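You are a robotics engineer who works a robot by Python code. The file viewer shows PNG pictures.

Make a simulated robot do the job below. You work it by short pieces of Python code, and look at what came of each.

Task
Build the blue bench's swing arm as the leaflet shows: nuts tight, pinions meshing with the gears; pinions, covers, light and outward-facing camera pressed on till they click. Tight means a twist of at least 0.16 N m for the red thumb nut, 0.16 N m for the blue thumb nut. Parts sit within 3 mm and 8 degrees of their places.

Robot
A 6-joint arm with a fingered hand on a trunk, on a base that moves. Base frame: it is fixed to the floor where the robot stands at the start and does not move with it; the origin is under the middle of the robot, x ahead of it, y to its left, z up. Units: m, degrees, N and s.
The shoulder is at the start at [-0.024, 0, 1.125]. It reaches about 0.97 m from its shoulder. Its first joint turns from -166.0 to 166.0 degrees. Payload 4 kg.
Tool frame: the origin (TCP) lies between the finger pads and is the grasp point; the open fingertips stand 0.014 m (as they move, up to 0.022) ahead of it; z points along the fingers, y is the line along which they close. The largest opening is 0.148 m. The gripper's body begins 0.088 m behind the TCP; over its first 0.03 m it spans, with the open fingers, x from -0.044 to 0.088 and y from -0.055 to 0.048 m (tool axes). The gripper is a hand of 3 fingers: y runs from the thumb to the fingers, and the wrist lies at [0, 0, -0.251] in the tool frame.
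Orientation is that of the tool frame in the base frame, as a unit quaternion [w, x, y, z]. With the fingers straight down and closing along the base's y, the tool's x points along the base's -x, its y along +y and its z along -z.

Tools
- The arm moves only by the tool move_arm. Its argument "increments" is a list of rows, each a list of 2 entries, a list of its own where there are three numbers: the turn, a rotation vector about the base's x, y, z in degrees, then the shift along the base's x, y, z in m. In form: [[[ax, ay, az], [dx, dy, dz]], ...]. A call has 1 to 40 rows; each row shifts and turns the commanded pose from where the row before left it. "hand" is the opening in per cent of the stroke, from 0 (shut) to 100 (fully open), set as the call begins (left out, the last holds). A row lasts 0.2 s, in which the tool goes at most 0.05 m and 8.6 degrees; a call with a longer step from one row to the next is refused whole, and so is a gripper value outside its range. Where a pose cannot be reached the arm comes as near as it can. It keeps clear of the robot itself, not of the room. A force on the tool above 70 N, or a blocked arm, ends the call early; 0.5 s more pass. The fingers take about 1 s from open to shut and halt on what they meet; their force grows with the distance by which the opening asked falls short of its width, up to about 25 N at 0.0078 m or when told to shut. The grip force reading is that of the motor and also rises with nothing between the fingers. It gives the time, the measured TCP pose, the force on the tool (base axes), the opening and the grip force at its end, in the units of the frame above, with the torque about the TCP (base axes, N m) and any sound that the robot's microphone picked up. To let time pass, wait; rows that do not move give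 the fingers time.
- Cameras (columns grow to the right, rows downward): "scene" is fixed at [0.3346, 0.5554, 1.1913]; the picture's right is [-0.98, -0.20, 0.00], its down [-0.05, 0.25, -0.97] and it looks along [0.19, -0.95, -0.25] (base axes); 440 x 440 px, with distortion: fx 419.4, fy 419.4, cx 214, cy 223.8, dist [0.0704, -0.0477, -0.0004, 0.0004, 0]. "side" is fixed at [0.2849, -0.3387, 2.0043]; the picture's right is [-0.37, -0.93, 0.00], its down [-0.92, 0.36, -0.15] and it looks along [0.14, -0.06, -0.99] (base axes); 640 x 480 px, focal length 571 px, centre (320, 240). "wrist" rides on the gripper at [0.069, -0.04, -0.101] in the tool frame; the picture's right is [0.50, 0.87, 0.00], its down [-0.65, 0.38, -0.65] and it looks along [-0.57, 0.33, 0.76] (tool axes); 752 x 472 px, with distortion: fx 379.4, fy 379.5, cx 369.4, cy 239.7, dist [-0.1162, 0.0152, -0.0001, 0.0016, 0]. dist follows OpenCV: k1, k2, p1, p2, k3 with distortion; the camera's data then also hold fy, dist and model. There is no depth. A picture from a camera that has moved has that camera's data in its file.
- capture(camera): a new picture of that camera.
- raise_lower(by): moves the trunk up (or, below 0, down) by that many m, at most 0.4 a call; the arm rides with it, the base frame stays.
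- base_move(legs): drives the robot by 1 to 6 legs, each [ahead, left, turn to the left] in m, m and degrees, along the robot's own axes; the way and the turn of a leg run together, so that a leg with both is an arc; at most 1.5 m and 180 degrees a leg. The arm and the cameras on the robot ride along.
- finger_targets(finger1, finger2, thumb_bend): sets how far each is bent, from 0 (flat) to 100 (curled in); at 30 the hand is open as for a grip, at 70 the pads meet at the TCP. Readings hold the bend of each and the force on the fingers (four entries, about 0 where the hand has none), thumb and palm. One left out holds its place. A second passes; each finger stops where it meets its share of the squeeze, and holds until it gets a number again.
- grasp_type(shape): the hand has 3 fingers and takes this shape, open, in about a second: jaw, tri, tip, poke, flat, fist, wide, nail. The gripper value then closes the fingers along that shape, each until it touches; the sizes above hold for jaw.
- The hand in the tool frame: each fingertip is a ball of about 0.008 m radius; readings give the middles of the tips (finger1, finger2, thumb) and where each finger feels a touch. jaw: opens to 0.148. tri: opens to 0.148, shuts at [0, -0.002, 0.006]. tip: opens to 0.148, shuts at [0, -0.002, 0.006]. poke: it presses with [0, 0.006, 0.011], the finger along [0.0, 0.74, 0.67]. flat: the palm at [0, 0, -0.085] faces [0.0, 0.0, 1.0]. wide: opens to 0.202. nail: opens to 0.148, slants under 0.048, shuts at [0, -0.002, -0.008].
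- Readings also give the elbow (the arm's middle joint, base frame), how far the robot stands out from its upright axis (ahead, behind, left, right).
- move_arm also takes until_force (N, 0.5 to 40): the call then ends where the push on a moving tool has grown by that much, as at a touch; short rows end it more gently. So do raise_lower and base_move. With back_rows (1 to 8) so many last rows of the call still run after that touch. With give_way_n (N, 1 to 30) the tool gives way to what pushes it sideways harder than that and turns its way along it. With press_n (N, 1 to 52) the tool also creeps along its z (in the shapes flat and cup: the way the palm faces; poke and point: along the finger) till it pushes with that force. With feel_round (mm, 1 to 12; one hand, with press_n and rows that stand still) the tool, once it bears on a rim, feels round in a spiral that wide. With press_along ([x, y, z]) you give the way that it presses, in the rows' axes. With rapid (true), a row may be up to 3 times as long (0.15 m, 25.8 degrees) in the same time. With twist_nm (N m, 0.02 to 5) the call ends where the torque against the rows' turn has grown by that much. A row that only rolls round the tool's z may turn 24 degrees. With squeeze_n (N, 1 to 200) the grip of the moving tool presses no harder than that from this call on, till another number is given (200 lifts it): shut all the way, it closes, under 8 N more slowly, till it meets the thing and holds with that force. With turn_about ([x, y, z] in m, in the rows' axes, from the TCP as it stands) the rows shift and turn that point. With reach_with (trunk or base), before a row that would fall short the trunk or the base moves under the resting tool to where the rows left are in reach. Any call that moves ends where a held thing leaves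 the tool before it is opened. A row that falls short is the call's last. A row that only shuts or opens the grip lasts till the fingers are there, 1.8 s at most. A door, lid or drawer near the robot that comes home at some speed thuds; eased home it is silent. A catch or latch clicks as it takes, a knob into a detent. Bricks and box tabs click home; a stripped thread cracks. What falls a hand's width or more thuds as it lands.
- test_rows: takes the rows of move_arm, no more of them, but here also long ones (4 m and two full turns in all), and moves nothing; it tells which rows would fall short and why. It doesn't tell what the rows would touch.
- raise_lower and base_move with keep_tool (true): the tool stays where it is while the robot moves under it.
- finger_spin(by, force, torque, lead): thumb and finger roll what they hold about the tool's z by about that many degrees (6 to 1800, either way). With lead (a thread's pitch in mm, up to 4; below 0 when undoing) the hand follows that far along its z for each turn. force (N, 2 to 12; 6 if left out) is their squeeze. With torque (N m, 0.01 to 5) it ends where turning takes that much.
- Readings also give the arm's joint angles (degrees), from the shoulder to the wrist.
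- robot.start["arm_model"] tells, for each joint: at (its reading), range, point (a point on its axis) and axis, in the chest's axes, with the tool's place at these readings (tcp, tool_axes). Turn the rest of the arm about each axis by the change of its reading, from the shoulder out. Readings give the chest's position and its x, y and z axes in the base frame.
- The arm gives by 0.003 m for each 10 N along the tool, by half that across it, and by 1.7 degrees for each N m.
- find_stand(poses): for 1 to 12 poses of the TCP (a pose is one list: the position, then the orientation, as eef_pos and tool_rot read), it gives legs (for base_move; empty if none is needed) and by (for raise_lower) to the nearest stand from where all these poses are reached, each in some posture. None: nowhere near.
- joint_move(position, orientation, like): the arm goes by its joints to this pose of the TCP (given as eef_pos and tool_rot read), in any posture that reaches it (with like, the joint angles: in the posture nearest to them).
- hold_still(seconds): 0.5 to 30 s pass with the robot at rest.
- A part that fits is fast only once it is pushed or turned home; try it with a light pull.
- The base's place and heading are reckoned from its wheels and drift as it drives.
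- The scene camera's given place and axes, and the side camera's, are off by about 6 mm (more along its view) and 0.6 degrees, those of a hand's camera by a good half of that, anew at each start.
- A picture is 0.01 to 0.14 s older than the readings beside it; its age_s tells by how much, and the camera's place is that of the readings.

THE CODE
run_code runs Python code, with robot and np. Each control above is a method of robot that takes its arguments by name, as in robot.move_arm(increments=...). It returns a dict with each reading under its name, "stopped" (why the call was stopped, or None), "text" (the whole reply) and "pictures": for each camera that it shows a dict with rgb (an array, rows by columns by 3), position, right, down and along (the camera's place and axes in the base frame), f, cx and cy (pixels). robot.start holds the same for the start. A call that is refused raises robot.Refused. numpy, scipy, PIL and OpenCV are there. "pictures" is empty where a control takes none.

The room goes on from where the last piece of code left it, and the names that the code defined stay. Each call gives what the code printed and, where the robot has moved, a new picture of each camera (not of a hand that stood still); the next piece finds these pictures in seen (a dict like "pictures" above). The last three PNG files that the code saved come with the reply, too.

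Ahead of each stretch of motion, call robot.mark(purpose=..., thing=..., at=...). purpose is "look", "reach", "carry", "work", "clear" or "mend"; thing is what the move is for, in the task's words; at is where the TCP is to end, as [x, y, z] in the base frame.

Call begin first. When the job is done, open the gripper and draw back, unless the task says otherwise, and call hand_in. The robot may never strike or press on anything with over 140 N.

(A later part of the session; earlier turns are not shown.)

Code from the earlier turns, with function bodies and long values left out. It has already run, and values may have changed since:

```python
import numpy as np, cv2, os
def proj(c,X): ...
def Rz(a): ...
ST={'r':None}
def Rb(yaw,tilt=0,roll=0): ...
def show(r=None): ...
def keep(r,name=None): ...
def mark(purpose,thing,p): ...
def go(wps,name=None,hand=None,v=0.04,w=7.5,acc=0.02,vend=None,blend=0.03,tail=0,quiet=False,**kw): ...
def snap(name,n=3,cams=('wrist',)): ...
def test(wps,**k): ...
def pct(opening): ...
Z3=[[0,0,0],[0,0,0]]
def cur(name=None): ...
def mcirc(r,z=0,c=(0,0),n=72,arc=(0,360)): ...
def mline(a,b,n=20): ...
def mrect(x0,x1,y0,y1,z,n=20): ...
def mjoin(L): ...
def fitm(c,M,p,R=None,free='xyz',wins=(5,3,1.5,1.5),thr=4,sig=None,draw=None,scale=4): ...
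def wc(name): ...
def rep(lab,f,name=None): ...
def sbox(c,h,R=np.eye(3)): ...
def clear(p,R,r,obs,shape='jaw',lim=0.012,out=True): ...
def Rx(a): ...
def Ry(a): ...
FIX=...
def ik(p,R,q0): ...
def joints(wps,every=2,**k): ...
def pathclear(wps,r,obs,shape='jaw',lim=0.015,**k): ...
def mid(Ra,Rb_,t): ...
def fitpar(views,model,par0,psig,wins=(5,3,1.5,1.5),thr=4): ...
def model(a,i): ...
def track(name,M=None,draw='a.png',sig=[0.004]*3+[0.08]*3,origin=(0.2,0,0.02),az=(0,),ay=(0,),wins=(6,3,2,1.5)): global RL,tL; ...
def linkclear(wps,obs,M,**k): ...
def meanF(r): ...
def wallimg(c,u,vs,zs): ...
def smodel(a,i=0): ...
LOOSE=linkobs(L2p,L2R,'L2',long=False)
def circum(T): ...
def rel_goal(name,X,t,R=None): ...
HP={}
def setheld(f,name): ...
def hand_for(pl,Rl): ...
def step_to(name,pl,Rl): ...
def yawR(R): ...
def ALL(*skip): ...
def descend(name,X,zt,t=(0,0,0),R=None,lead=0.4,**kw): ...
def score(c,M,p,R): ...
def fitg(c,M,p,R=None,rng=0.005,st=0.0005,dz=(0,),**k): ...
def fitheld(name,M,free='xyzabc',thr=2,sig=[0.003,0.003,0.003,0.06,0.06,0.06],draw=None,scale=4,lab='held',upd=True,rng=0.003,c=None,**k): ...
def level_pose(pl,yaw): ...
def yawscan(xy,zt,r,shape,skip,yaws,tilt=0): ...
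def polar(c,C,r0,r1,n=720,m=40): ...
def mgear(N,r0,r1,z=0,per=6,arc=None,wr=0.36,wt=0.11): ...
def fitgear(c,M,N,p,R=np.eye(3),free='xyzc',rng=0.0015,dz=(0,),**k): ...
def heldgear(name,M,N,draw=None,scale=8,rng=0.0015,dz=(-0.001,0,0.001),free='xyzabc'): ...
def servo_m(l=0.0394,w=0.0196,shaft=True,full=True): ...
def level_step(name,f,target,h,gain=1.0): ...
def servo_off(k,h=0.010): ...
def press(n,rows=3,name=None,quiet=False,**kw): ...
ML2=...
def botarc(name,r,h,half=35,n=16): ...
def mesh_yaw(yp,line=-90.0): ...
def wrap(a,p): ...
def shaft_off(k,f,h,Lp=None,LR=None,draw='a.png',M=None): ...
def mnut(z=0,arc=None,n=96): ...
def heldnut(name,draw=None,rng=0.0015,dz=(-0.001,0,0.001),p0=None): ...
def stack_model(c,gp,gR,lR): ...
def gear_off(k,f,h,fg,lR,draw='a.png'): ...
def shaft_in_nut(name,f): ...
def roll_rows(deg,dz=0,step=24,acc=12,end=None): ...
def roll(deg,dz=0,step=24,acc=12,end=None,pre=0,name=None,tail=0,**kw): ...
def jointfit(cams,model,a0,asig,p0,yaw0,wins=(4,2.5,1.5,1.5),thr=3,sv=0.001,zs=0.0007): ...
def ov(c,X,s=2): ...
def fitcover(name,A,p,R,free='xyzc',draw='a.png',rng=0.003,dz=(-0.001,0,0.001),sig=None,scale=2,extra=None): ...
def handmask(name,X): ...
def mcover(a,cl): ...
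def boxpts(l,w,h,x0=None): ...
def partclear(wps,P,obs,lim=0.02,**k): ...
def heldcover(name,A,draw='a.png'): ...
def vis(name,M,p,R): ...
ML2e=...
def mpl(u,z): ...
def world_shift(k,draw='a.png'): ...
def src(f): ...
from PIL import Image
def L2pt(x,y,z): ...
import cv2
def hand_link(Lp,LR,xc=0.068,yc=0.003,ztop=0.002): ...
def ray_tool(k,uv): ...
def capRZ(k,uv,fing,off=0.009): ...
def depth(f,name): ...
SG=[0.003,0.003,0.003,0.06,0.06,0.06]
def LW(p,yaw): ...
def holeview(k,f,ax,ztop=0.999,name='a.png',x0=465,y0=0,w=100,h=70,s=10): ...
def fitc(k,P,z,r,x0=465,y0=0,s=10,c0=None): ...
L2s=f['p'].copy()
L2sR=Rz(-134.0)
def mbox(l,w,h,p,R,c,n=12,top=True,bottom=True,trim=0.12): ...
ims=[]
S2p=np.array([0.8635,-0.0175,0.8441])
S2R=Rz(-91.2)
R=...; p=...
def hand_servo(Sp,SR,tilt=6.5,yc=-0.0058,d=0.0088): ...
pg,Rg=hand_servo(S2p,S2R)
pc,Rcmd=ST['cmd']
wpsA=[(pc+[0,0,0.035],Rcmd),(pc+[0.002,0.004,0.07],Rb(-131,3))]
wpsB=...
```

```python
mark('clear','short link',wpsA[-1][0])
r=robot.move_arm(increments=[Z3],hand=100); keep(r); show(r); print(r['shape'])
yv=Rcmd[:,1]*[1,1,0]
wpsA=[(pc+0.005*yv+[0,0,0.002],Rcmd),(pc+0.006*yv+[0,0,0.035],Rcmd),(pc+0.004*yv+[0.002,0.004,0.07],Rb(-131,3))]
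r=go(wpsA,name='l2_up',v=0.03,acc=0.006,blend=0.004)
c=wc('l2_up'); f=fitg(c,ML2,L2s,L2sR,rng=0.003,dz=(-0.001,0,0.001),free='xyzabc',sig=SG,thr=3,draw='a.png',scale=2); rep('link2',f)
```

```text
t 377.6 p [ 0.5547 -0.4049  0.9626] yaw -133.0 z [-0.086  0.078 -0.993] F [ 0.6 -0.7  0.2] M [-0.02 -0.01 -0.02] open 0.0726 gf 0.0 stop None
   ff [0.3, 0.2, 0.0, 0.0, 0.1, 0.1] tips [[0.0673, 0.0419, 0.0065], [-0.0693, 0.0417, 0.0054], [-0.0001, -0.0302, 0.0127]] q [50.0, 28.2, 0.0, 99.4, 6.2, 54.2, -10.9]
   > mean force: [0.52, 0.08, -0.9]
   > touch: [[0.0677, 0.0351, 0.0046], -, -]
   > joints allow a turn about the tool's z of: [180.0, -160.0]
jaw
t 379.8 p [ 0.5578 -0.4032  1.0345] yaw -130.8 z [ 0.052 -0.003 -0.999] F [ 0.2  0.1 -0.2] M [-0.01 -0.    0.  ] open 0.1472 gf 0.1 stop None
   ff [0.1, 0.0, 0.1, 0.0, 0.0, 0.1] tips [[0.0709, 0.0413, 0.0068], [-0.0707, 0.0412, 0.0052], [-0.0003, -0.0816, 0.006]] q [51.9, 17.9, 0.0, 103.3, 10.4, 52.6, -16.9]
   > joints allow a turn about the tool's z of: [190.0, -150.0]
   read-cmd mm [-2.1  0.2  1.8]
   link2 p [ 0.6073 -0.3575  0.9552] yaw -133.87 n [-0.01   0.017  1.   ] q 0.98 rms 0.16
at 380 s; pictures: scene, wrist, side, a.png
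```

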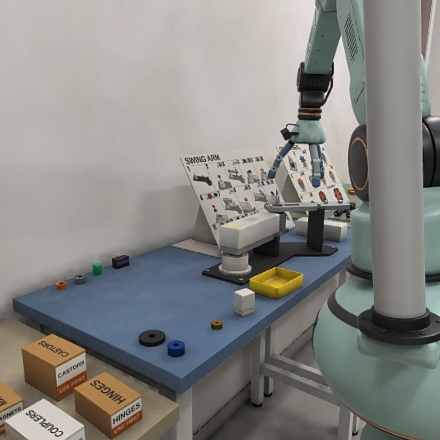

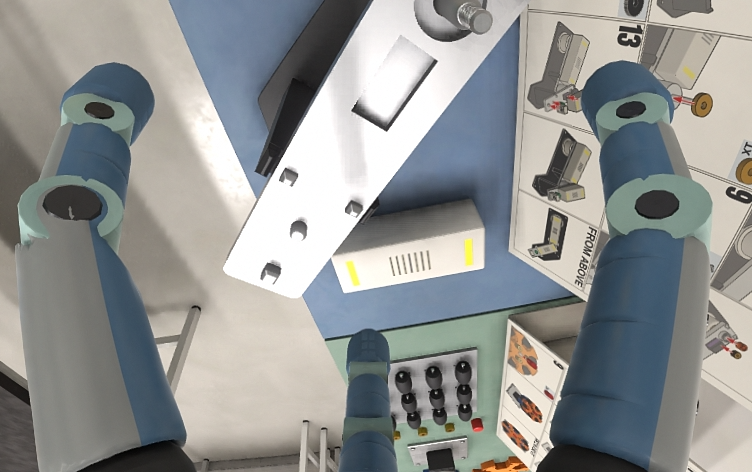

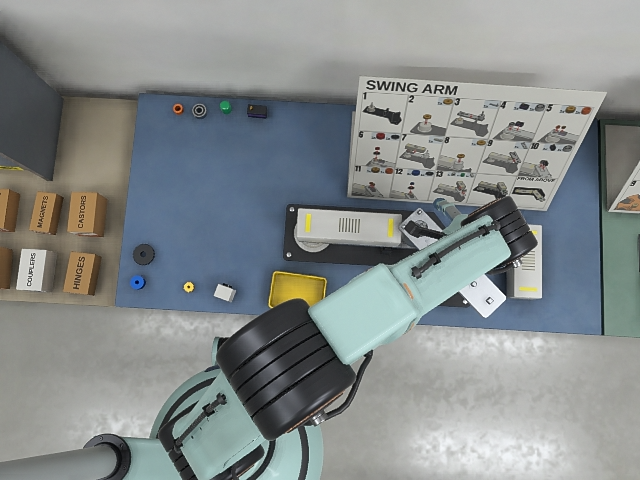

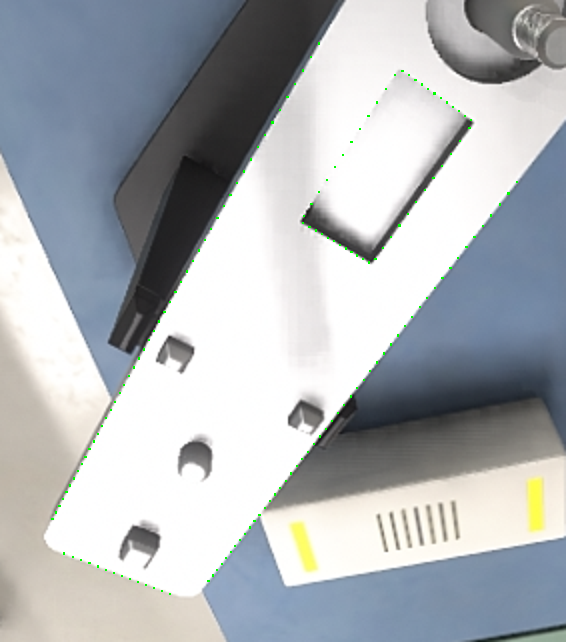

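```python
mark('reach','servo',pg)
r=go(wpsB,name='s2_hov',hand=pct(0.041))
c=wc('s2_hov'); fs=fitg(c,mbox(0.0394,0.0196,0.0241,S2p,S2R,c),S2p,S2R,rng=0.004,dz=(-0.001,0,0.001),free='xyzc',thr=2,draw='a.png',scale=3); rep('servo',fs,'s2_hov')
```

```text
t 383.5 p [ 0.8642 -0.015   0.8697] yaw -91.4 z [ 0.117 -0.003 -0.993] F [ 0.3  0.3 -0.6] M [0.01 0.   0.02] open 0.041 gf 0.0 stop None
   ff [0.0, 0.0, 0.0, 0.1, 0.0, 0.1] tips [[0.0255, 0.014, 0.0055], [-0.0239, 0.0136, 0.0062], [-0.0001, -0.0289, 0.0062]] q [-1.9, 44.7, 0.0, 80.0, -1.0, 40.9, 4.1]
   > joints allow a turn about the tool's z of: [170.0, -170.0]
   read-cmd mm [-0.4  2.6 -2.2]
   servo p [ 0.8628 -0.0174  0.8439] yaw -91.22 n [0. 0. 1.] q 0.94 rms 0.28 tool mm [-2.13 -3.2  26.21]
at 384 s; pictures: scene, wrist, side, a.png
```

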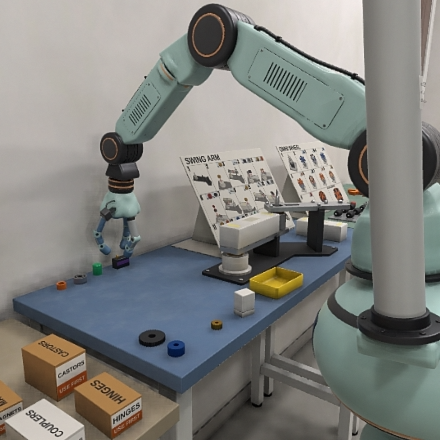

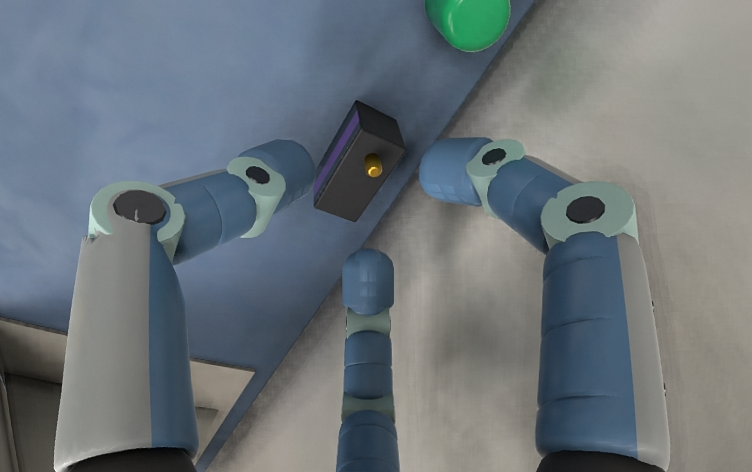

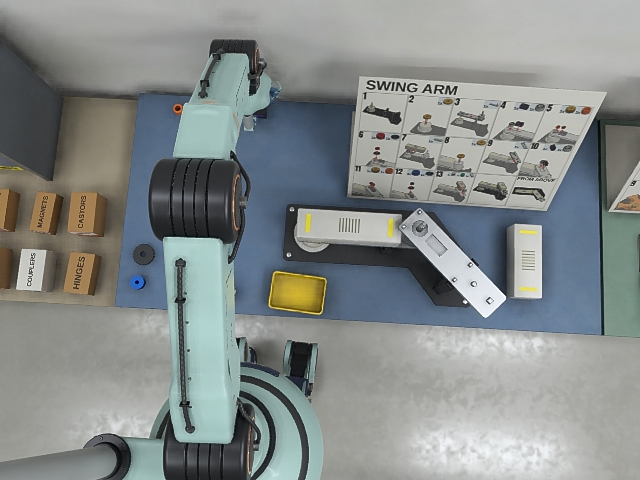

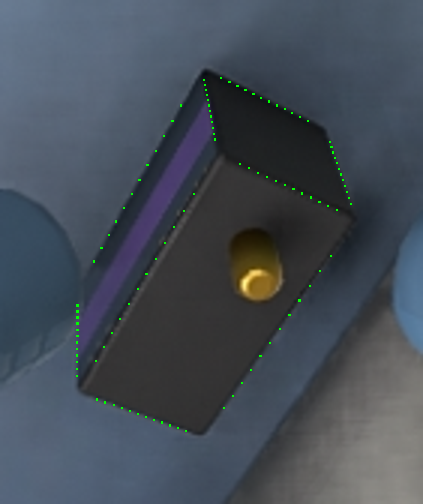

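```python
pg,Rg=hand_servo(fs['p'],fs['R'],yc=-0.0072)
p0,R0=cur('s2_hov'); pc,Rcmd=ST['cmd']; d=pg-p0; print(d*1000); Rn=Rg@R0.T@Rcmd
r=go([(pc+d*[1,1,0.35],Rn),(pc+d,Rn)],name='s2_dn',until_force=2.5,v=0.01,acc=0.01)
c=wc('s2_dn'); fs=fitg(c,mbox(0.0394,0.0196,0.0241,fs['p'],fs['R'],c),fs['p'],fs['R'],rng=0.003,dz=(-0.001,0,0.001),free='xyzc',thr=2,draw='a.png',scale=3); rep('servo',fs,'s2_dn'); depth(fs,'s2_dn');
```

```text
[  6.3475  -2.2921 -28.4283]
t 385.1 p [ 0.8697 -0.0184  0.8436] yaw -90.9 z [ 0.107 -0.    -0.994] F [ 0.3  0.3 -0.2] M [0. 0. 0.] open 0.041 gf 0.1 stop None
   ff [0.1, 0.0, 0.0, 0.0, 0.0, 0.1] tips [[0.0255, 0.014, 0.0055], [-0.0239, 0.0136, 0.0062], [-0.0001, -0.0289, 0.0062]] q [-1.5, 48.6, 0.0, 77.0, -0.6, 40.7, 2.9]
   > joints allow a turn about the tool's z of: [170.0, -170.0]
   read-cmd mm [-1.2  1.5  0.1]
   servo p [ 0.8627 -0.0177  0.8426] yaw -91.02 n [0. 0. 1.] q 0.91 rms 0.25 tool mm [ 0.75 -6.82 -0.91]
   tips in link frame mm [[-24.8, 21.3, -4.1], [24.6, 21.1, -4.9], [0.9, -21.2, -9.4]]
at 385 s; pictures: scene, wrist, side, a.png
```

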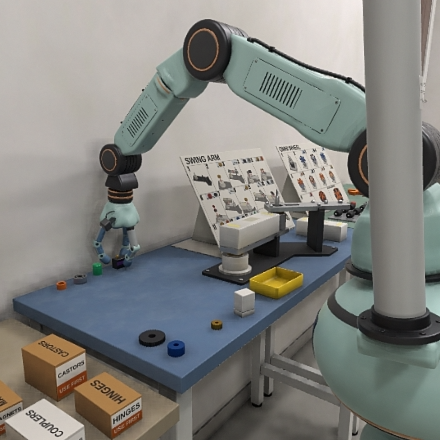

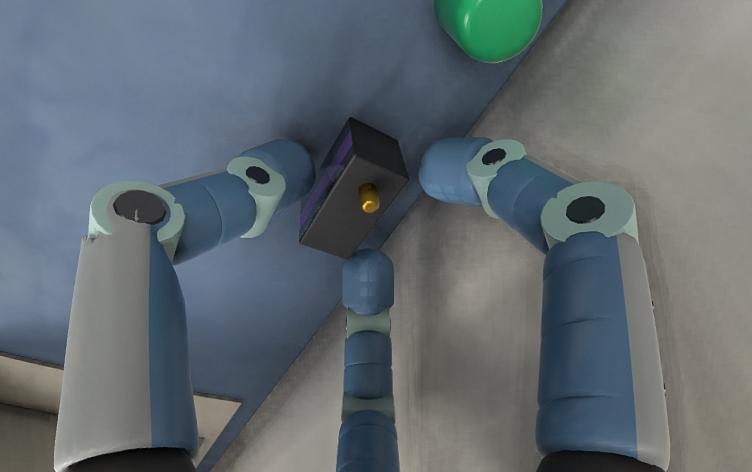

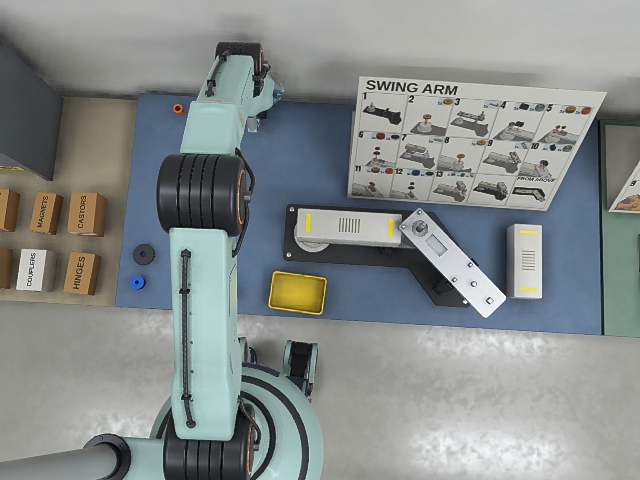

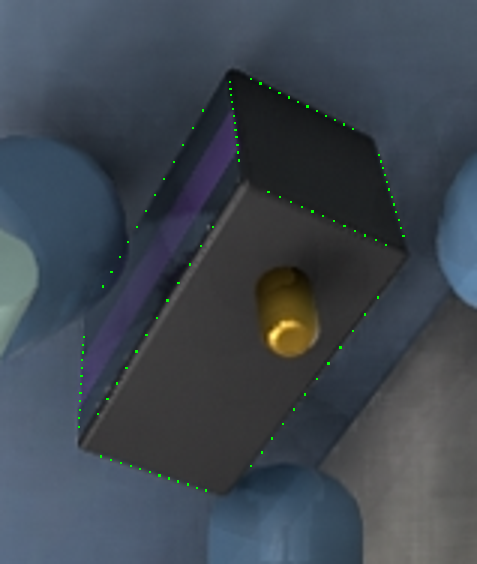

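```python
pc,Rcmd=ST['cmd']
r=robot.move_arm(increments=[[[0,0,0],[0,0,-0.0015]],Z3,Z3,Z3],hand=0,squeeze_n=10); keep(r); show(r); ST['cmd']=(pc+[0,0,-0.0015],Rcmd)
snap('s2_g')
def fitservo(k,p,R,free='xyzabc',draw='a.png',rng=0.004):
    c=wc(k); M=mjoin([mbox(0.0394,0.0196,0.0241,p,R,c),mcirc(0.0021,z=0.0084,c=(-0.0107,0),n=12)])
    M=vis(k,M,p,R) if False else M
    f=fitg(c,M,p,R,rng=rng,dz=(-0.001,0,0.001),free=free,sig=[0.003,0.003,0.003,0.1,0.1,0.1][:len(free)] if free=='xyzabc' else None,thr=2,draw=draw,scale=4); rep('servo',f,k); return f
fs=fitservo('s2_g',fs['p'],fs['R']); depth(fs,'s2_g');
```

```text
t 386.3 p [ 0.8694 -0.0185  0.8428] yaw -90.9 z [ 0.108  0.001 -0.994] F [ 0.7 -0.6  0.1] M [0.02 0.01 0.01] open 0.0259 gf 9.8 stop None
   ff [4.3, 3.7, 0.0, 0.0, 8.3, 0.0] tips [[0.014, 0.0111, 0.0042], [-0.0123, 0.011, 0.0042], [0.0003, -0.0207, 0.0062]] q [-1.5, 48.8, 0.0, 77.0, -0.6, 40.5, 2.9]
   > mean force: [-0.07, -0.08, 0.39]
   > touch: [[0.0142, 0.0057, 0.0044], [-0.0123, 0.0049, 0.004], [0.0, -0.0163, 0.005]]
   > joints allow a turn about the tool's z of: [170.0, -170.0]
   servo p [ 0.8649 -0.0182  0.845 ] yaw -91.59 n [-0.05  -0.003  0.999] q 0.58 rms 0.30 tool mm [ 0.9  -5.75 -3.85]
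   tips in link frame mm [[-13.3, 17.1, -7.1], [13.0, 17.4, -7.0], [0.8, -14.3, -10.9]]
at 386 s; pictures: scene, wrist, side, a.png
```

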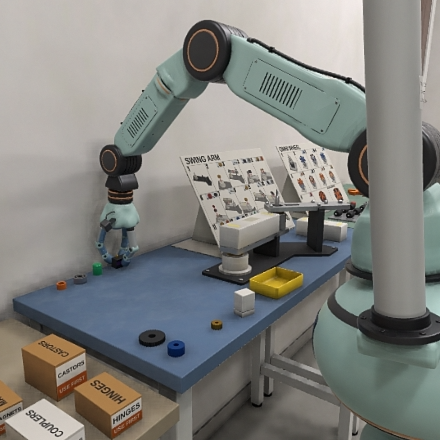

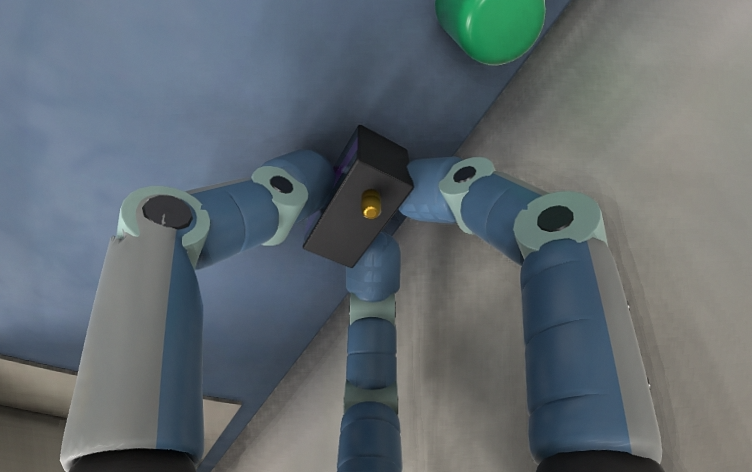

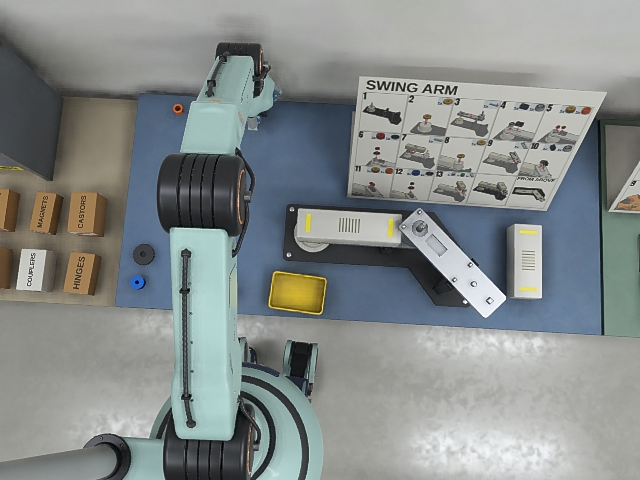

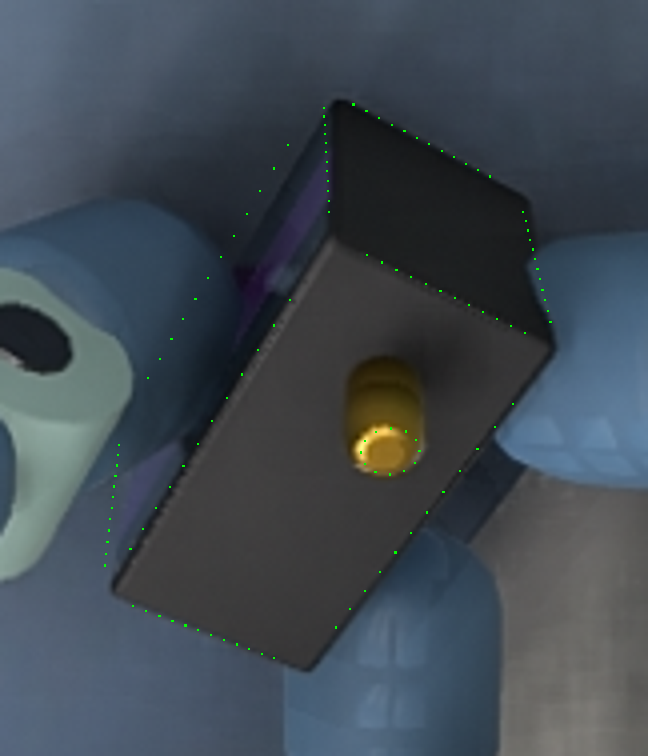

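```python
def fitservo2(k,p,R,draw='a.png'):
    c=wc(k); best=None
    for a in (-7,-3.5,0,3.5,7):
        R1=R@Rx(a)
        M=mjoin([mbox(0.0394,0.0196,0.0241,p,R1,c),mcirc(0.0021,z=0.0084,c=(-0.0107,0),n=12)])
        try: M=vis(k,M,p,R1)
        except Exception as e: pass
        f=fitg(c,M,p,R1,rng=0.002,dz=(-0.001,0,0.001),free='xyzabc',sig=[0.003,0.003,0.003,0.1,0.1,0.1],thr=2)
        s=f['q']-0.3*f['rms']
        if best is None or s>best[0]: best=(s,f,M)
    f=fitm(c,best[2],best[1]['p'],best[1]['R'],free='xyzabc',wins=(2,1.5,1.5),thr=2,sig=[0.003,0.003,0.003,0.1,0.1,0.1],draw=draw,scale=4); rep('servo',f,k); return f
fs=fitservo2('s2_g',fs['p'],Rz(-91.3)); depth(fs,'s2_g');
```

```text
servo p [ 0.8652 -0.0181  0.8451] yaw -90.41 n [-0.102 -0.002  0.995] q 0.94 rms 0.24 tool mm [ 0.95 -5.45 -3.99]
   tips in link frame mm [[-12.9, 16.7, -8.1], [13.4, 16.4, -8.1], [0.6, -15.2, -10.3]]
at 386 s; pictures: a.png
```

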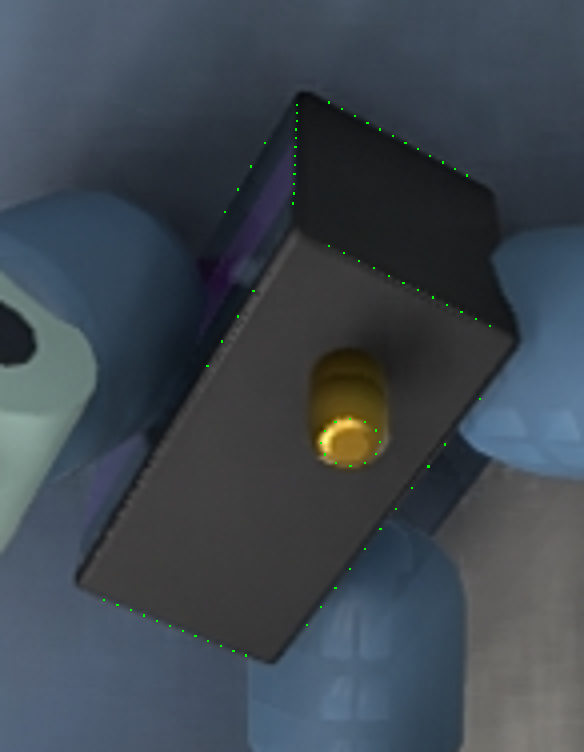

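```python
setheld(fs,'s2_g'); LOOSE.pop('servo2',None)
L2s=np.array([0.6075,-0.3565,0.9545]); L2sR=Rz(-133.9)
PK=L2s+L2sR@np.array([0.0424,0,0])
pc,Rcmd=ST['cmd']
ph,Rh=hand_for(PK+[0,0,0.034],L2sR)
wps=[(pc+[-0.002,0,0.02],Rcmd),(pc+[-0.035,-0.005,0.09],Rb(-94,6)),(np.array([0.66,-0.22,1.04]),Rb(-115,2)),(ph+[0.004,0.012,0.052],Rh),(ph+[0,0,0.025],Rh),(ph,Rh)]
pathclear(wps,0.02,ALL(),lim=0.025)
partclear(wps,boxpts(0.0394,0.0196,0.0241)-[0,0,0.0241],ALL(),lim=0.025); print(boxpts(0.0394,0.0196,0.0241).min(0))
clear(hand_for(PK+[0,0,0.020],L2sR)[0],Rh,0.02,ALL(),lim=0.025)
test(wps)
```

```text
path wall body 5.2 [ 0.871 -0.02   0.842]
   path bench thtip 5.6 [ 0.871 -0.02   0.842]
   path L1sh f1dist 12.9 [ 0.581 -0.392  0.985]
   path L1thr f1dist 13.6 [ 0.581 -0.392  0.989]
   path L2plate thtip 15.9 [ 0.581 -0.392  0.985]
   part bench 0.2 [ 0.871 -0.02   0.842]
   part L2plate 10.1 [ 0.581 -0.392  0.985]
   part L1thr 13.8 [ 0.584 -0.384  1.026]
   part L1sh 16.3 [ 0.581 -0.392  0.996]
   part wash2 22.2 [ 0.581 -0.392  0.985]
[-0.0197 -0.0098  0.    ]
   clr L2plate:thtip 1.9 L1sh:f1dist 11.6 L1thr:f1dist 13.7 wash2:f1tip 15.9 L1hub:f1tip 21.9 L2studs:f2dist 24.7
18 every row is in reach
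fingertips at the last pose, as now bent (base frame): [[0.378, -0.604, 0.981], [0.353, -0.614, 0.981], [0.354, -0.579, 0.979]]
at 386 s; pictures: scene, wrist, side
```

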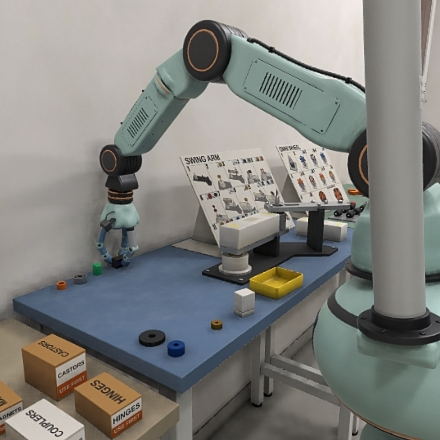

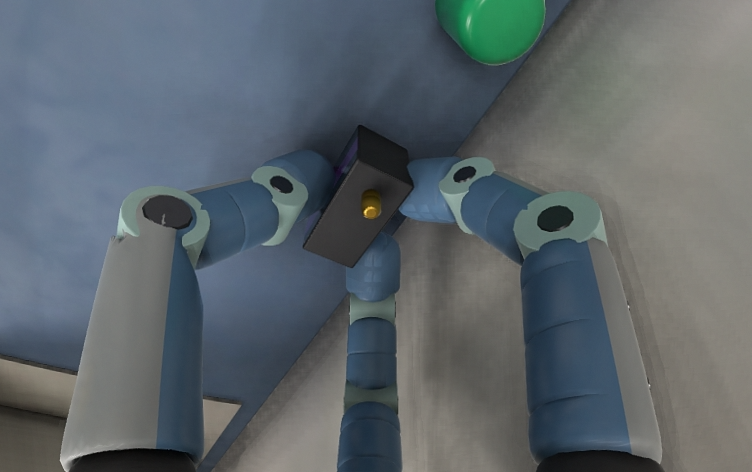

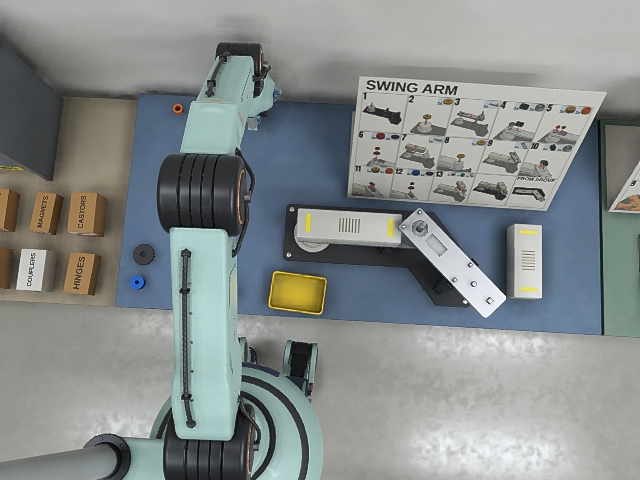

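```python
mark('carry','servo',hand_for(PK+[0,0,0.020],L2sR)[0])
r=go(wps,name='s2_h')
p,R=cur('s2_h')
fs=fitservo2('s2_h',p+R@HP['t'],R@HP['R']); setheld(fs,'s2_h')
def fitL2(k,M=None,draw='b.png',free='xyzc',scale=2,extra=None):
    M=M or ML2e
    M=vis(k,M,L2s,L2sR)
    f=fitg(wc(k),M,L2s,L2sR,rng=0.003,dz=(-0.001,0,0.001),free=free,sig=SG if len(free)==6 else None,thr=3,draw=draw,scale=scale); rep('link2',f); return f
print(ML2e[0].shape,ML2e[0].min(0),ML2e[0].max(0))
fl=fitL2('s2_h')
```

```text
t 390.3 p [ 0.579  -0.391   0.9847] yaw -134.3 z [ 0.002 -0.006 -1.   ] F [-0.1 -0.5 -0.3] M [0.01 0.03 0.  ] open 0.0235 gf 10.2 stop None
   ff [5.1, 5.3, 0.0, 0.0, 10.6, 0.1] tips [[0.0104, 0.0094, 0.0033], [-0.0093, 0.0104, 0.0026], [0.0003, -0.0207, 0.0062]] q [47.2, 23.2, 0.0, 103.4, 7.3, 48.2, -7.3]
   > touch: [[0.0101, 0.0041, 0.0036], [-0.0093, 0.0041, 0.005], [-0.0005, -0.0165, 0.0062]]
   > joints allow a turn about the tool's z of: [180.0, -160.0]
   read-cmd mm [-2.3  0.5  0.2]
   servo p [ 0.5755 -0.3861  0.9878] yaw -134.90 n [-0.076  0.058  0.995] q 0.74 rms 0.24 tool mm [ 0.64 -7.25 -4.19]
(70, 3) [ 0.1038 -0.028   0.    ] [0.2   0.028 0.   ]
   link2 p [ 0.2307 -0.5734  0.85  ] yaw -41.47 n [0. 0. 1.] q 0.46 rms 0.07
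at 390 s; pictures: scene, wrist, side, a.png, b.png
```

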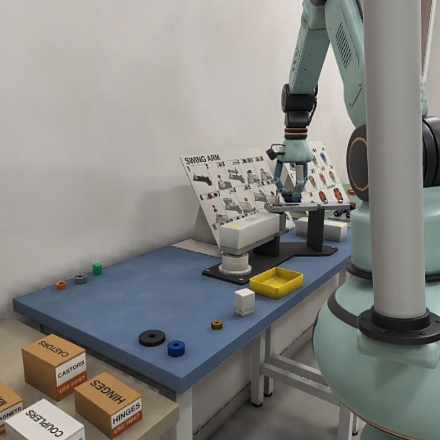

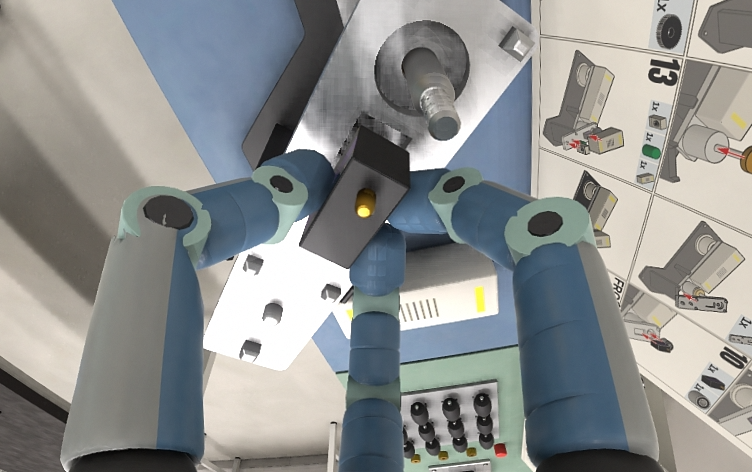

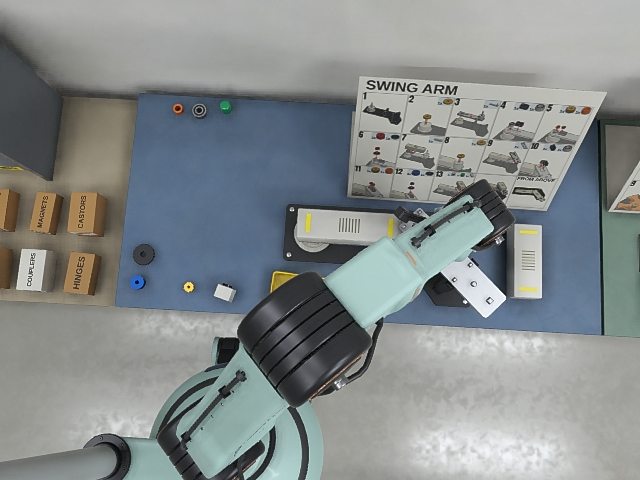

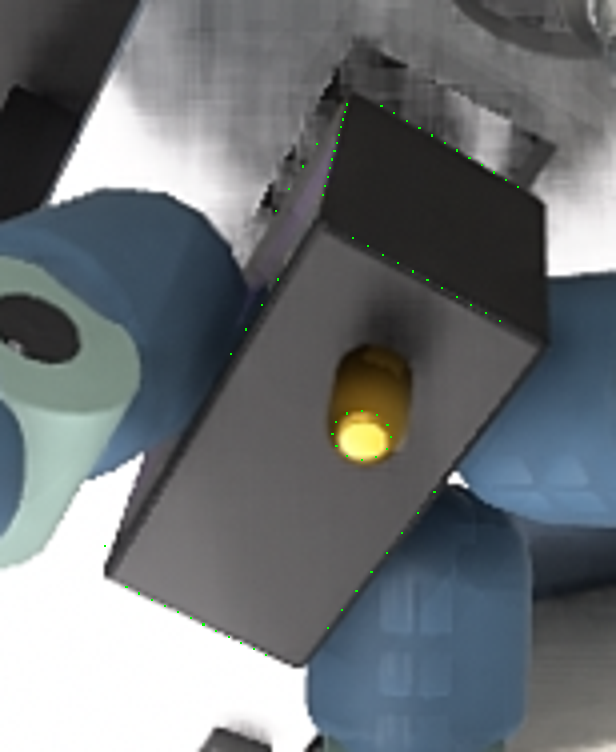

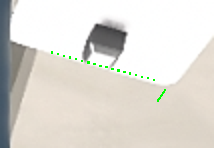

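```python
ML2P=mjoin([mline((-0.02,0.028,0),(0.19,0.028,0),60),mline((-0.02,-0.028,0),(0.19,-0.028,0),60),mline((0.2,-0.02,0),(0.2,0.02,0),14),mcirc(0.0154,n=48),mline((-0.03,-0.02,0),(-0.03,0.02,0),14)])
def fitL2(k,M=None,draw='b.png',free='xyzc',scale=2):
    M=vis(k,M or ML2P,L2s,L2sR)
    f=fitg(wc(k),M,L2s,L2sR,rng=0.003,dz=(-0.001,0,0.001),free=free,sig=SG if len(free)==6 else None,thr=3,draw=draw,scale=scale); rep('link2',f); return f
fl=fitL2('s2_h',free='xyzabc'); fl=fitL2('s2_h')
def fitservo3(k,p,R,draw='a.png'):
    c=wc(k); l,w,h=0.0197,0.0098,0.0241
    M=mjoin([mline((-l,-w*.8,0),(-l,w*.8,0),12),mline((l,-w*.8,0),(l,w*.8,0),12),mline((-l*.9,w,0),(l*.9,w,0),20),mline((-l*.9,-w,0),(l*.9,-w,0),20),
             mline((-l,-w*.8,-h),(-l,w*.8,-h),12),mline((-l,w,-0.002),(-l,w,-h+.002),12),mline((-l,-w,-0.002),(-l,-w,-h+.002),12),mline((-l*.9,-w,-h),(-l*.2,-w,-h),8),mline((l,-w,-0.002),(l,-w,-h*.6),6),mcirc(0.0021,z=0.0084,c=(-0.0107,0),n=12)])
    best=None
    for a in (-4,-2,0,2,4):
        f=fitg(c,M,p,R@Rx(a),rng=0.0015,dz=(-0.001,0,0.001),free='xyzabc',sig=[0.003,0.003,0.003,0.1,0.1,0.1],thr=2)
        s=f['q']-0.3*f['rms']
        if best is None or s>best[0]: best=(s,f)
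    f=fitm(c,M,best[1]['p'],best[1]['R'],free='xyzabc',wins=(2,1.5,1.5),thr=2,sig=[0.003,0.003,0.003,0.1,0.1,0.1],draw=draw,scale=4); rep('servo',f,k); return f
fs=fitservo3('s2_h',fs['p'],fs['R']); depth(fs,'s2_h')
def inlink(fs,fl,h=0.0241):
    b=fl['R'].T@(fs['p']-h*fs['R'][:,2]-fl['p']); n=fl['R'].T@fs['R'][:,2]
    print('   bottom in link frame mm',np.round(b*1000,2),'normal',np.round(n,3),'yaw',round(yawR(fl['R'].T@fs['R']),2)); return b
inlink(fs,fl);
```

```text
link2 p [ 0.6075 -0.3563  0.9577] yaw -133.54 n [ 0.019 -0.029  0.999] q 0.88 rms 0.26
   link2 p [ 0.6074 -0.3567  0.9565] yaw -133.80 n [0. 0. 1.] q 0.70 rms 0.26
   servo p [ 0.5754 -0.3864  0.9878] yaw -134.60 n [-0.088  0.042  0.995] q 0.75 rms 0.26 tool mm [ 0.32 -7.13 -4.23]
   tips in link frame mm [[-9.9, 15.7, -9.3], [9.8, 16.9, -8.0], [0.4, -14.4, -9.2]]
   bottom in link frame mm [42.9  -0.34  7.32] normal [ 0.03  -0.092  0.995] yaw -0.8
at 390 s; pictures: b.png, a.png
```

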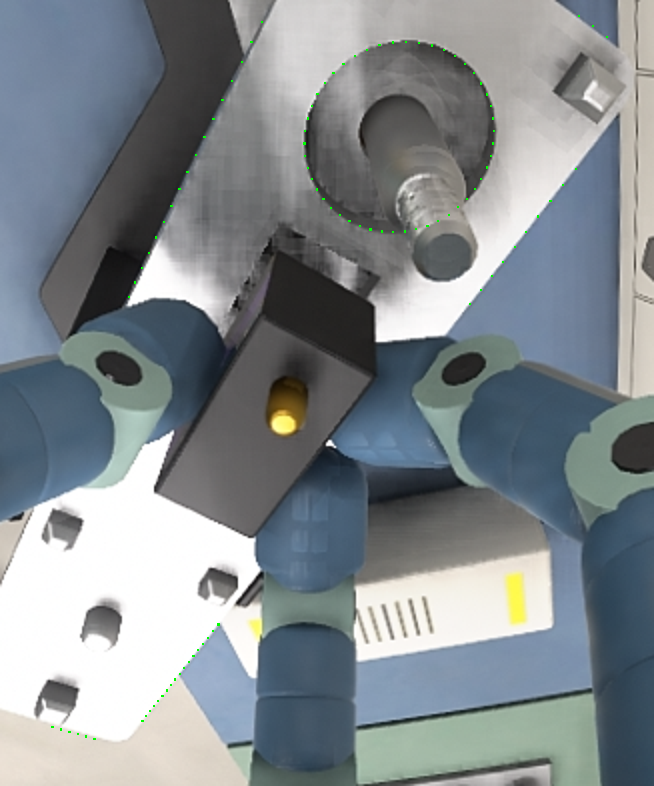

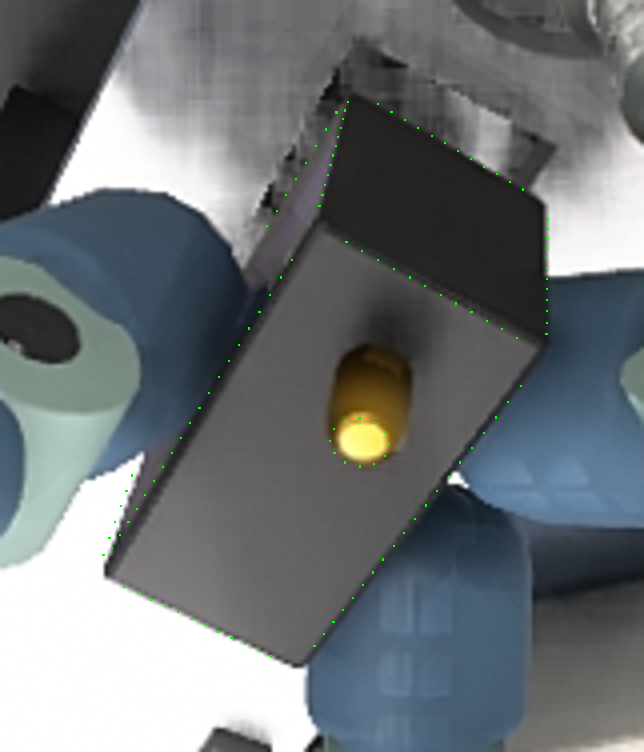

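```python
setheld(fs,'s2_h')
tg=fl['p']+fl['R']@np.array([0.0424,0,0.0241+0.0012])
p1,R1=step_to('s2_h',tg,fl['R'])
print(p1-ST['cmd'][0],R1[:,2])
r=go([(p1,R1)],name='s2_h2',v=0.003,w=2,acc=0.003,until_force=3)
p,R=cur('s2_h2')
fs=fitservo3('s2_h2',p+R@HP['t'],R@HP['R']); setheld(fs,'s2_h2'); fl=fitL2('s2_h2'); inlink(fs,fl); depth(fs,'s2_h2');
```

```text
[ 0.0024 -0.0006 -0.0066] [-0.0866  0.0355 -0.9956]
t 391.6 p [ 0.5816 -0.3907  0.978 ] yaw -133.6 z [-0.087  0.036 -0.996] F [ 0.4 -0.1 -0.4] M [-0.    0.01 -0.02] open 0.0235 gf 9.5 stop None
   ff [5.2, 5.3, 0.0, 0.1, 10.5, 0.0] tips [[0.0104, 0.0094, 0.0033], [-0.0093, 0.0104, 0.0026], [0.0003, -0.0207, 0.0062]] q [45.9, 26.8, 0.0, 98.1, 4.1, 54.8, -4.8]
   > touch: [[0.0098, 0.0039, 0.0042], [-0.0084, 0.0038, 0.0051], [0.0001, -0.0154, 0.0055]]
   > joints allow a turn about the tool's z of: [170.0, -160.0]
   read-cmd mm [-2.1  1.5  0.1]
   servo p [ 0.578  -0.3862  0.982 ] yaw -132.85 n [ 0.035 -0.031  0.999] q 0.74 rms 0.33 tool mm [ 0.01 -6.27 -3.61]
   link2 p [ 0.6069 -0.3558  0.9556] yaw -133.70 n [0. 0. 1.] q 0.64 rms 0.25
   bottom in link frame mm [42.01 -1.03  2.3 ] normal [-0.002  0.046  0.999] yaw 0.85
   tips in link frame mm [[-10.0, 15.5, -7.9], [9.7, 16.3, -6.6], [-0.2, -14.8, -9.2]]
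at 392 s; pictures: scene, wrist, side, a.png, b.png
```

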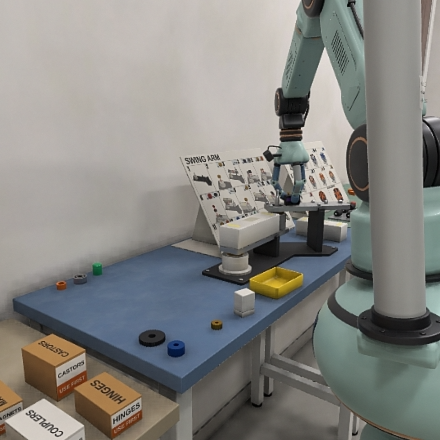

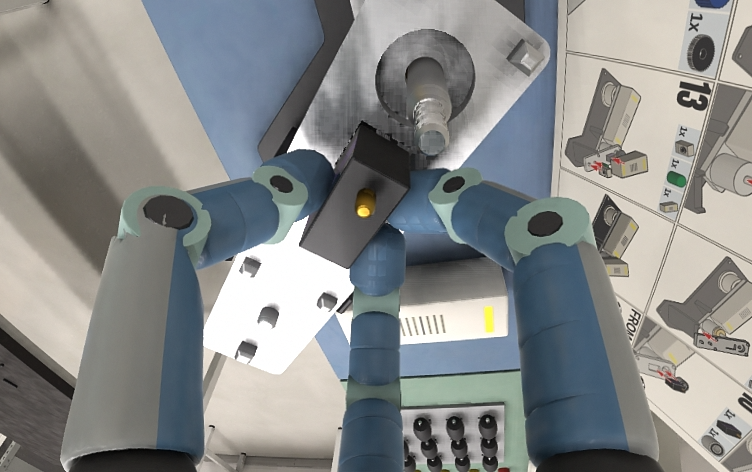

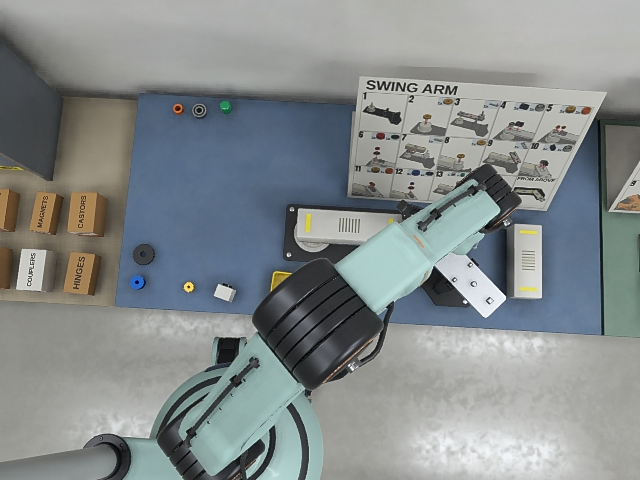

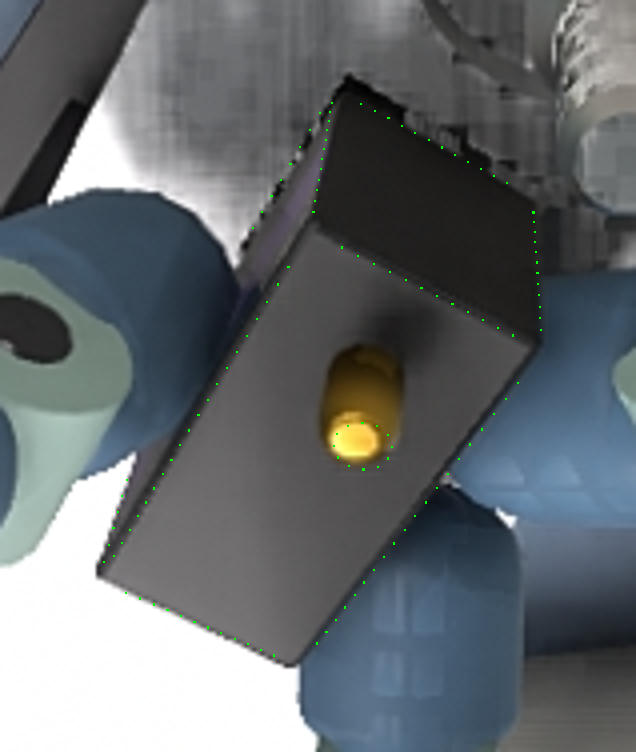

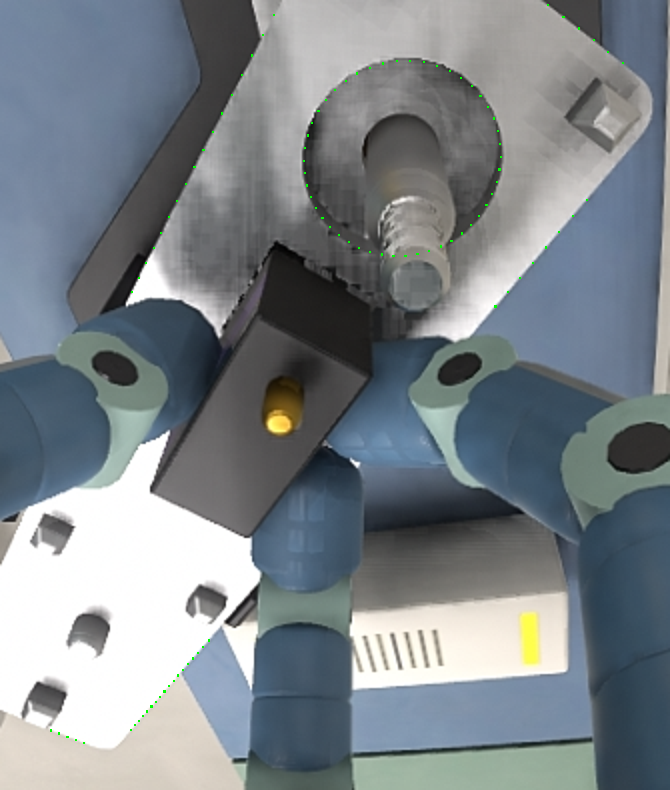

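```python
p,R=cur('s2_h')
f0=fitservo3('s2_h',np.array([0.5754,-0.3864,0.9878]),Rz(-134.6)@Ry(1.7)@Rx(5.3),draw=None); setheld(f0,'s2_h')
p,R=cur('s2_h2'); fs={'p':p+R@HP['t'],'R':R@HP['R']}; b=inlink(fs,fl)
def dotview(k,sets,x0,y0,w,h,s,name='a.png',g=0.7):
    c=wc(k); im=cv2.resize((255*(c['rgb'][y0:y0+h,x0:x0+w]/255.)**g).astype(np.uint8),None,fx=s,fy=s,interpolation=cv2.INTER_CUBIC).copy()
    for P,col in sets:
        for X in P:
            q=(np.array(proj(c,X)).ravel()[:2]-[x0,y0]+0.5)*s; cv2.circle(im,(int(q[0]),int(q[1])),2,col,-1)
    if name: Image.fromarray(im).save(name)
    return im
pk=mrect(0.0218,0.063,-0.0105,0.0105,0,n=12)[0]; ft=mrect(-0.0197,0.0197,-0.0098,0.0098,-0.0241,n=12)[0]
flh=fitL2('s2_h',draw=None); p_,R_=cur('s2_h')
i1=dotview('s2_h',[(flh['p']+pk@flh['R'].T,(0,255,0)),(f0['p']+ft@f0['R'].T,(255,0,0))],325,105,100,80,7,None)
i2=dotview('s2_h2',[(fl['p']+pk@fl['R'].T,(0,255,0)),(fs['p']+ft@fs['R'].T,(255,0,0))],325,105,100,80,7,None)
Image.fromarray(np.hstack([i1,i2])).save('a.png')
```

```text
servo p [ 0.5754 -0.3864  0.9878] yaw -134.60 n [-0.088  0.042  0.995] q 0.75 rms 0.26 tool mm [ 0.32 -7.13 -4.23]
   bottom in link frame mm [41.62 -0.72  2.95] normal [ 0.001 -0.     1.   ] yaw -0.02
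   link2 p [ 0.6074 -0.3567  0.9565] yaw -133.80 n [0. 0. 1.] q 0.70 rms 0.26
at 392 s; pictures: a.png
```

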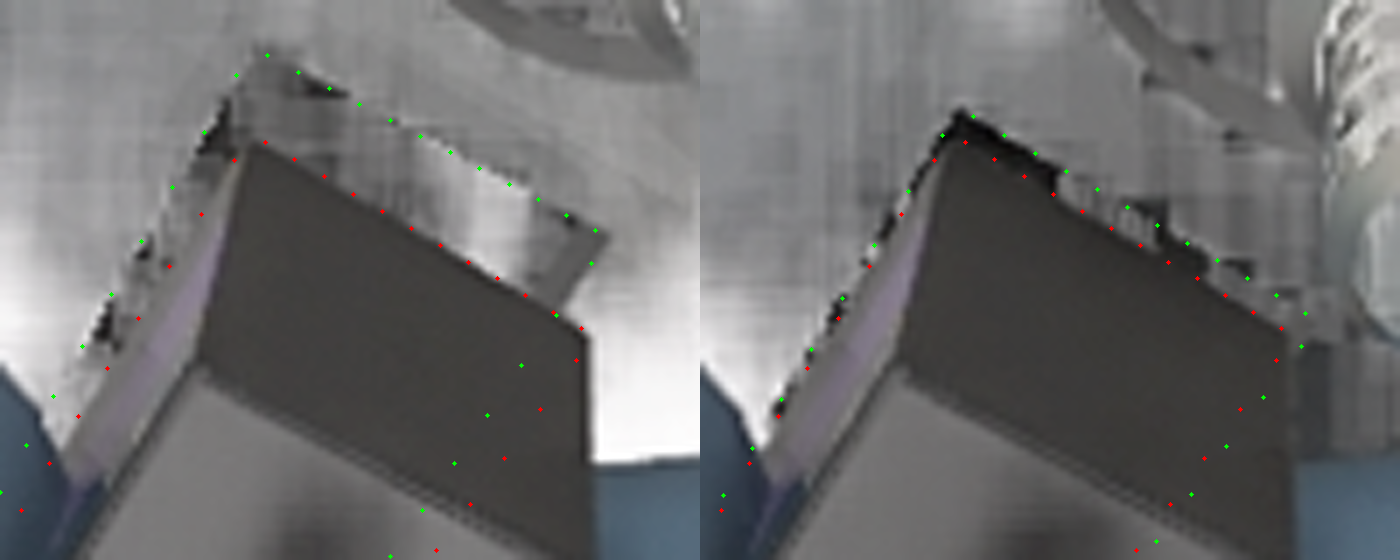

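```python
pc,Rcmd=ST['cmd']; d=fl['R']@np.array([0.0424-b[0],-b[1],0])
r=go([(pc+d+[0,0,-0.001],Rcmd),(pc+d+[0,0,-0.011],Rcmd)],name='s2_s',v=0.002,acc=0.002,until_force=4,blend=0.001)
p,R=cur('s2_s')
fs=fitservo3('s2_s',p+R@HP['t'],R@HP['R']); fl=fitL2('s2_s'); inlink(fs,fl); inlink({'p':p+R@HP['t'],'R':R@HP['R']},fl);
```

```text
t 393.8 p [ 0.5816 -0.3934  0.9694] yaw -133.6 z [-0.087  0.036 -0.996] F [ 0.3 -0.3  0.8] M [ 0.02 -0.    0.  ] open 0.0239 gf 10.0 stop stopped in row 7: the force on the tool changed by as much as was asked; the commanded pose now lies on the row's line, as far along as the tool got
   ff [5.4, 5.1, 0.0, 0.1, 11.4, 0.0] tips [[0.009, 0.0099, 0.0031], [-0.0093, 0.0104, 0.0026], [0.0003, -0.0207, 0.0062]] q [45.9, 27.7, 0.0, 98.2, 4.1, 53.8, -4.9]
   > touch: [[0.0082, 0.0036, 0.0043], [-0.0089, 0.0047, 0.0052], [-0.0007, -0.0165, 0.0054]]
   > joints allow a turn about the tool's z of: [170.0, -160.0]
   > stopped in row 7: the force on the tool changed by as much as was asked; the commanded pose now lies on the row's line, as far along as the tool got
   read-cmd mm [0. 0. 0.]
   servo p [ 0.5763 -0.3894  0.9719] yaw -134.10 n [0.019 0.017 1.   ] q 0.73 rms 0.26 tool mm [-1.75 -6.3  -1.65]
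   link2 p [ 0.6068 -0.3564  0.9559] yaw -133.91 n [0. 0. 1.] q 0.70 rms 0.23
   bottom in link frame mm [45.58  0.84 -8.1 ] normal [-0.025  0.002  1.   ] yaw -0.19
   bottom in link frame mm [42.8   0.26 -5.54] normal [0.001 0.001 1.   ] yaw 0.19
at 394 s; pictures: scene, wrist, side, a.png, b.png
```

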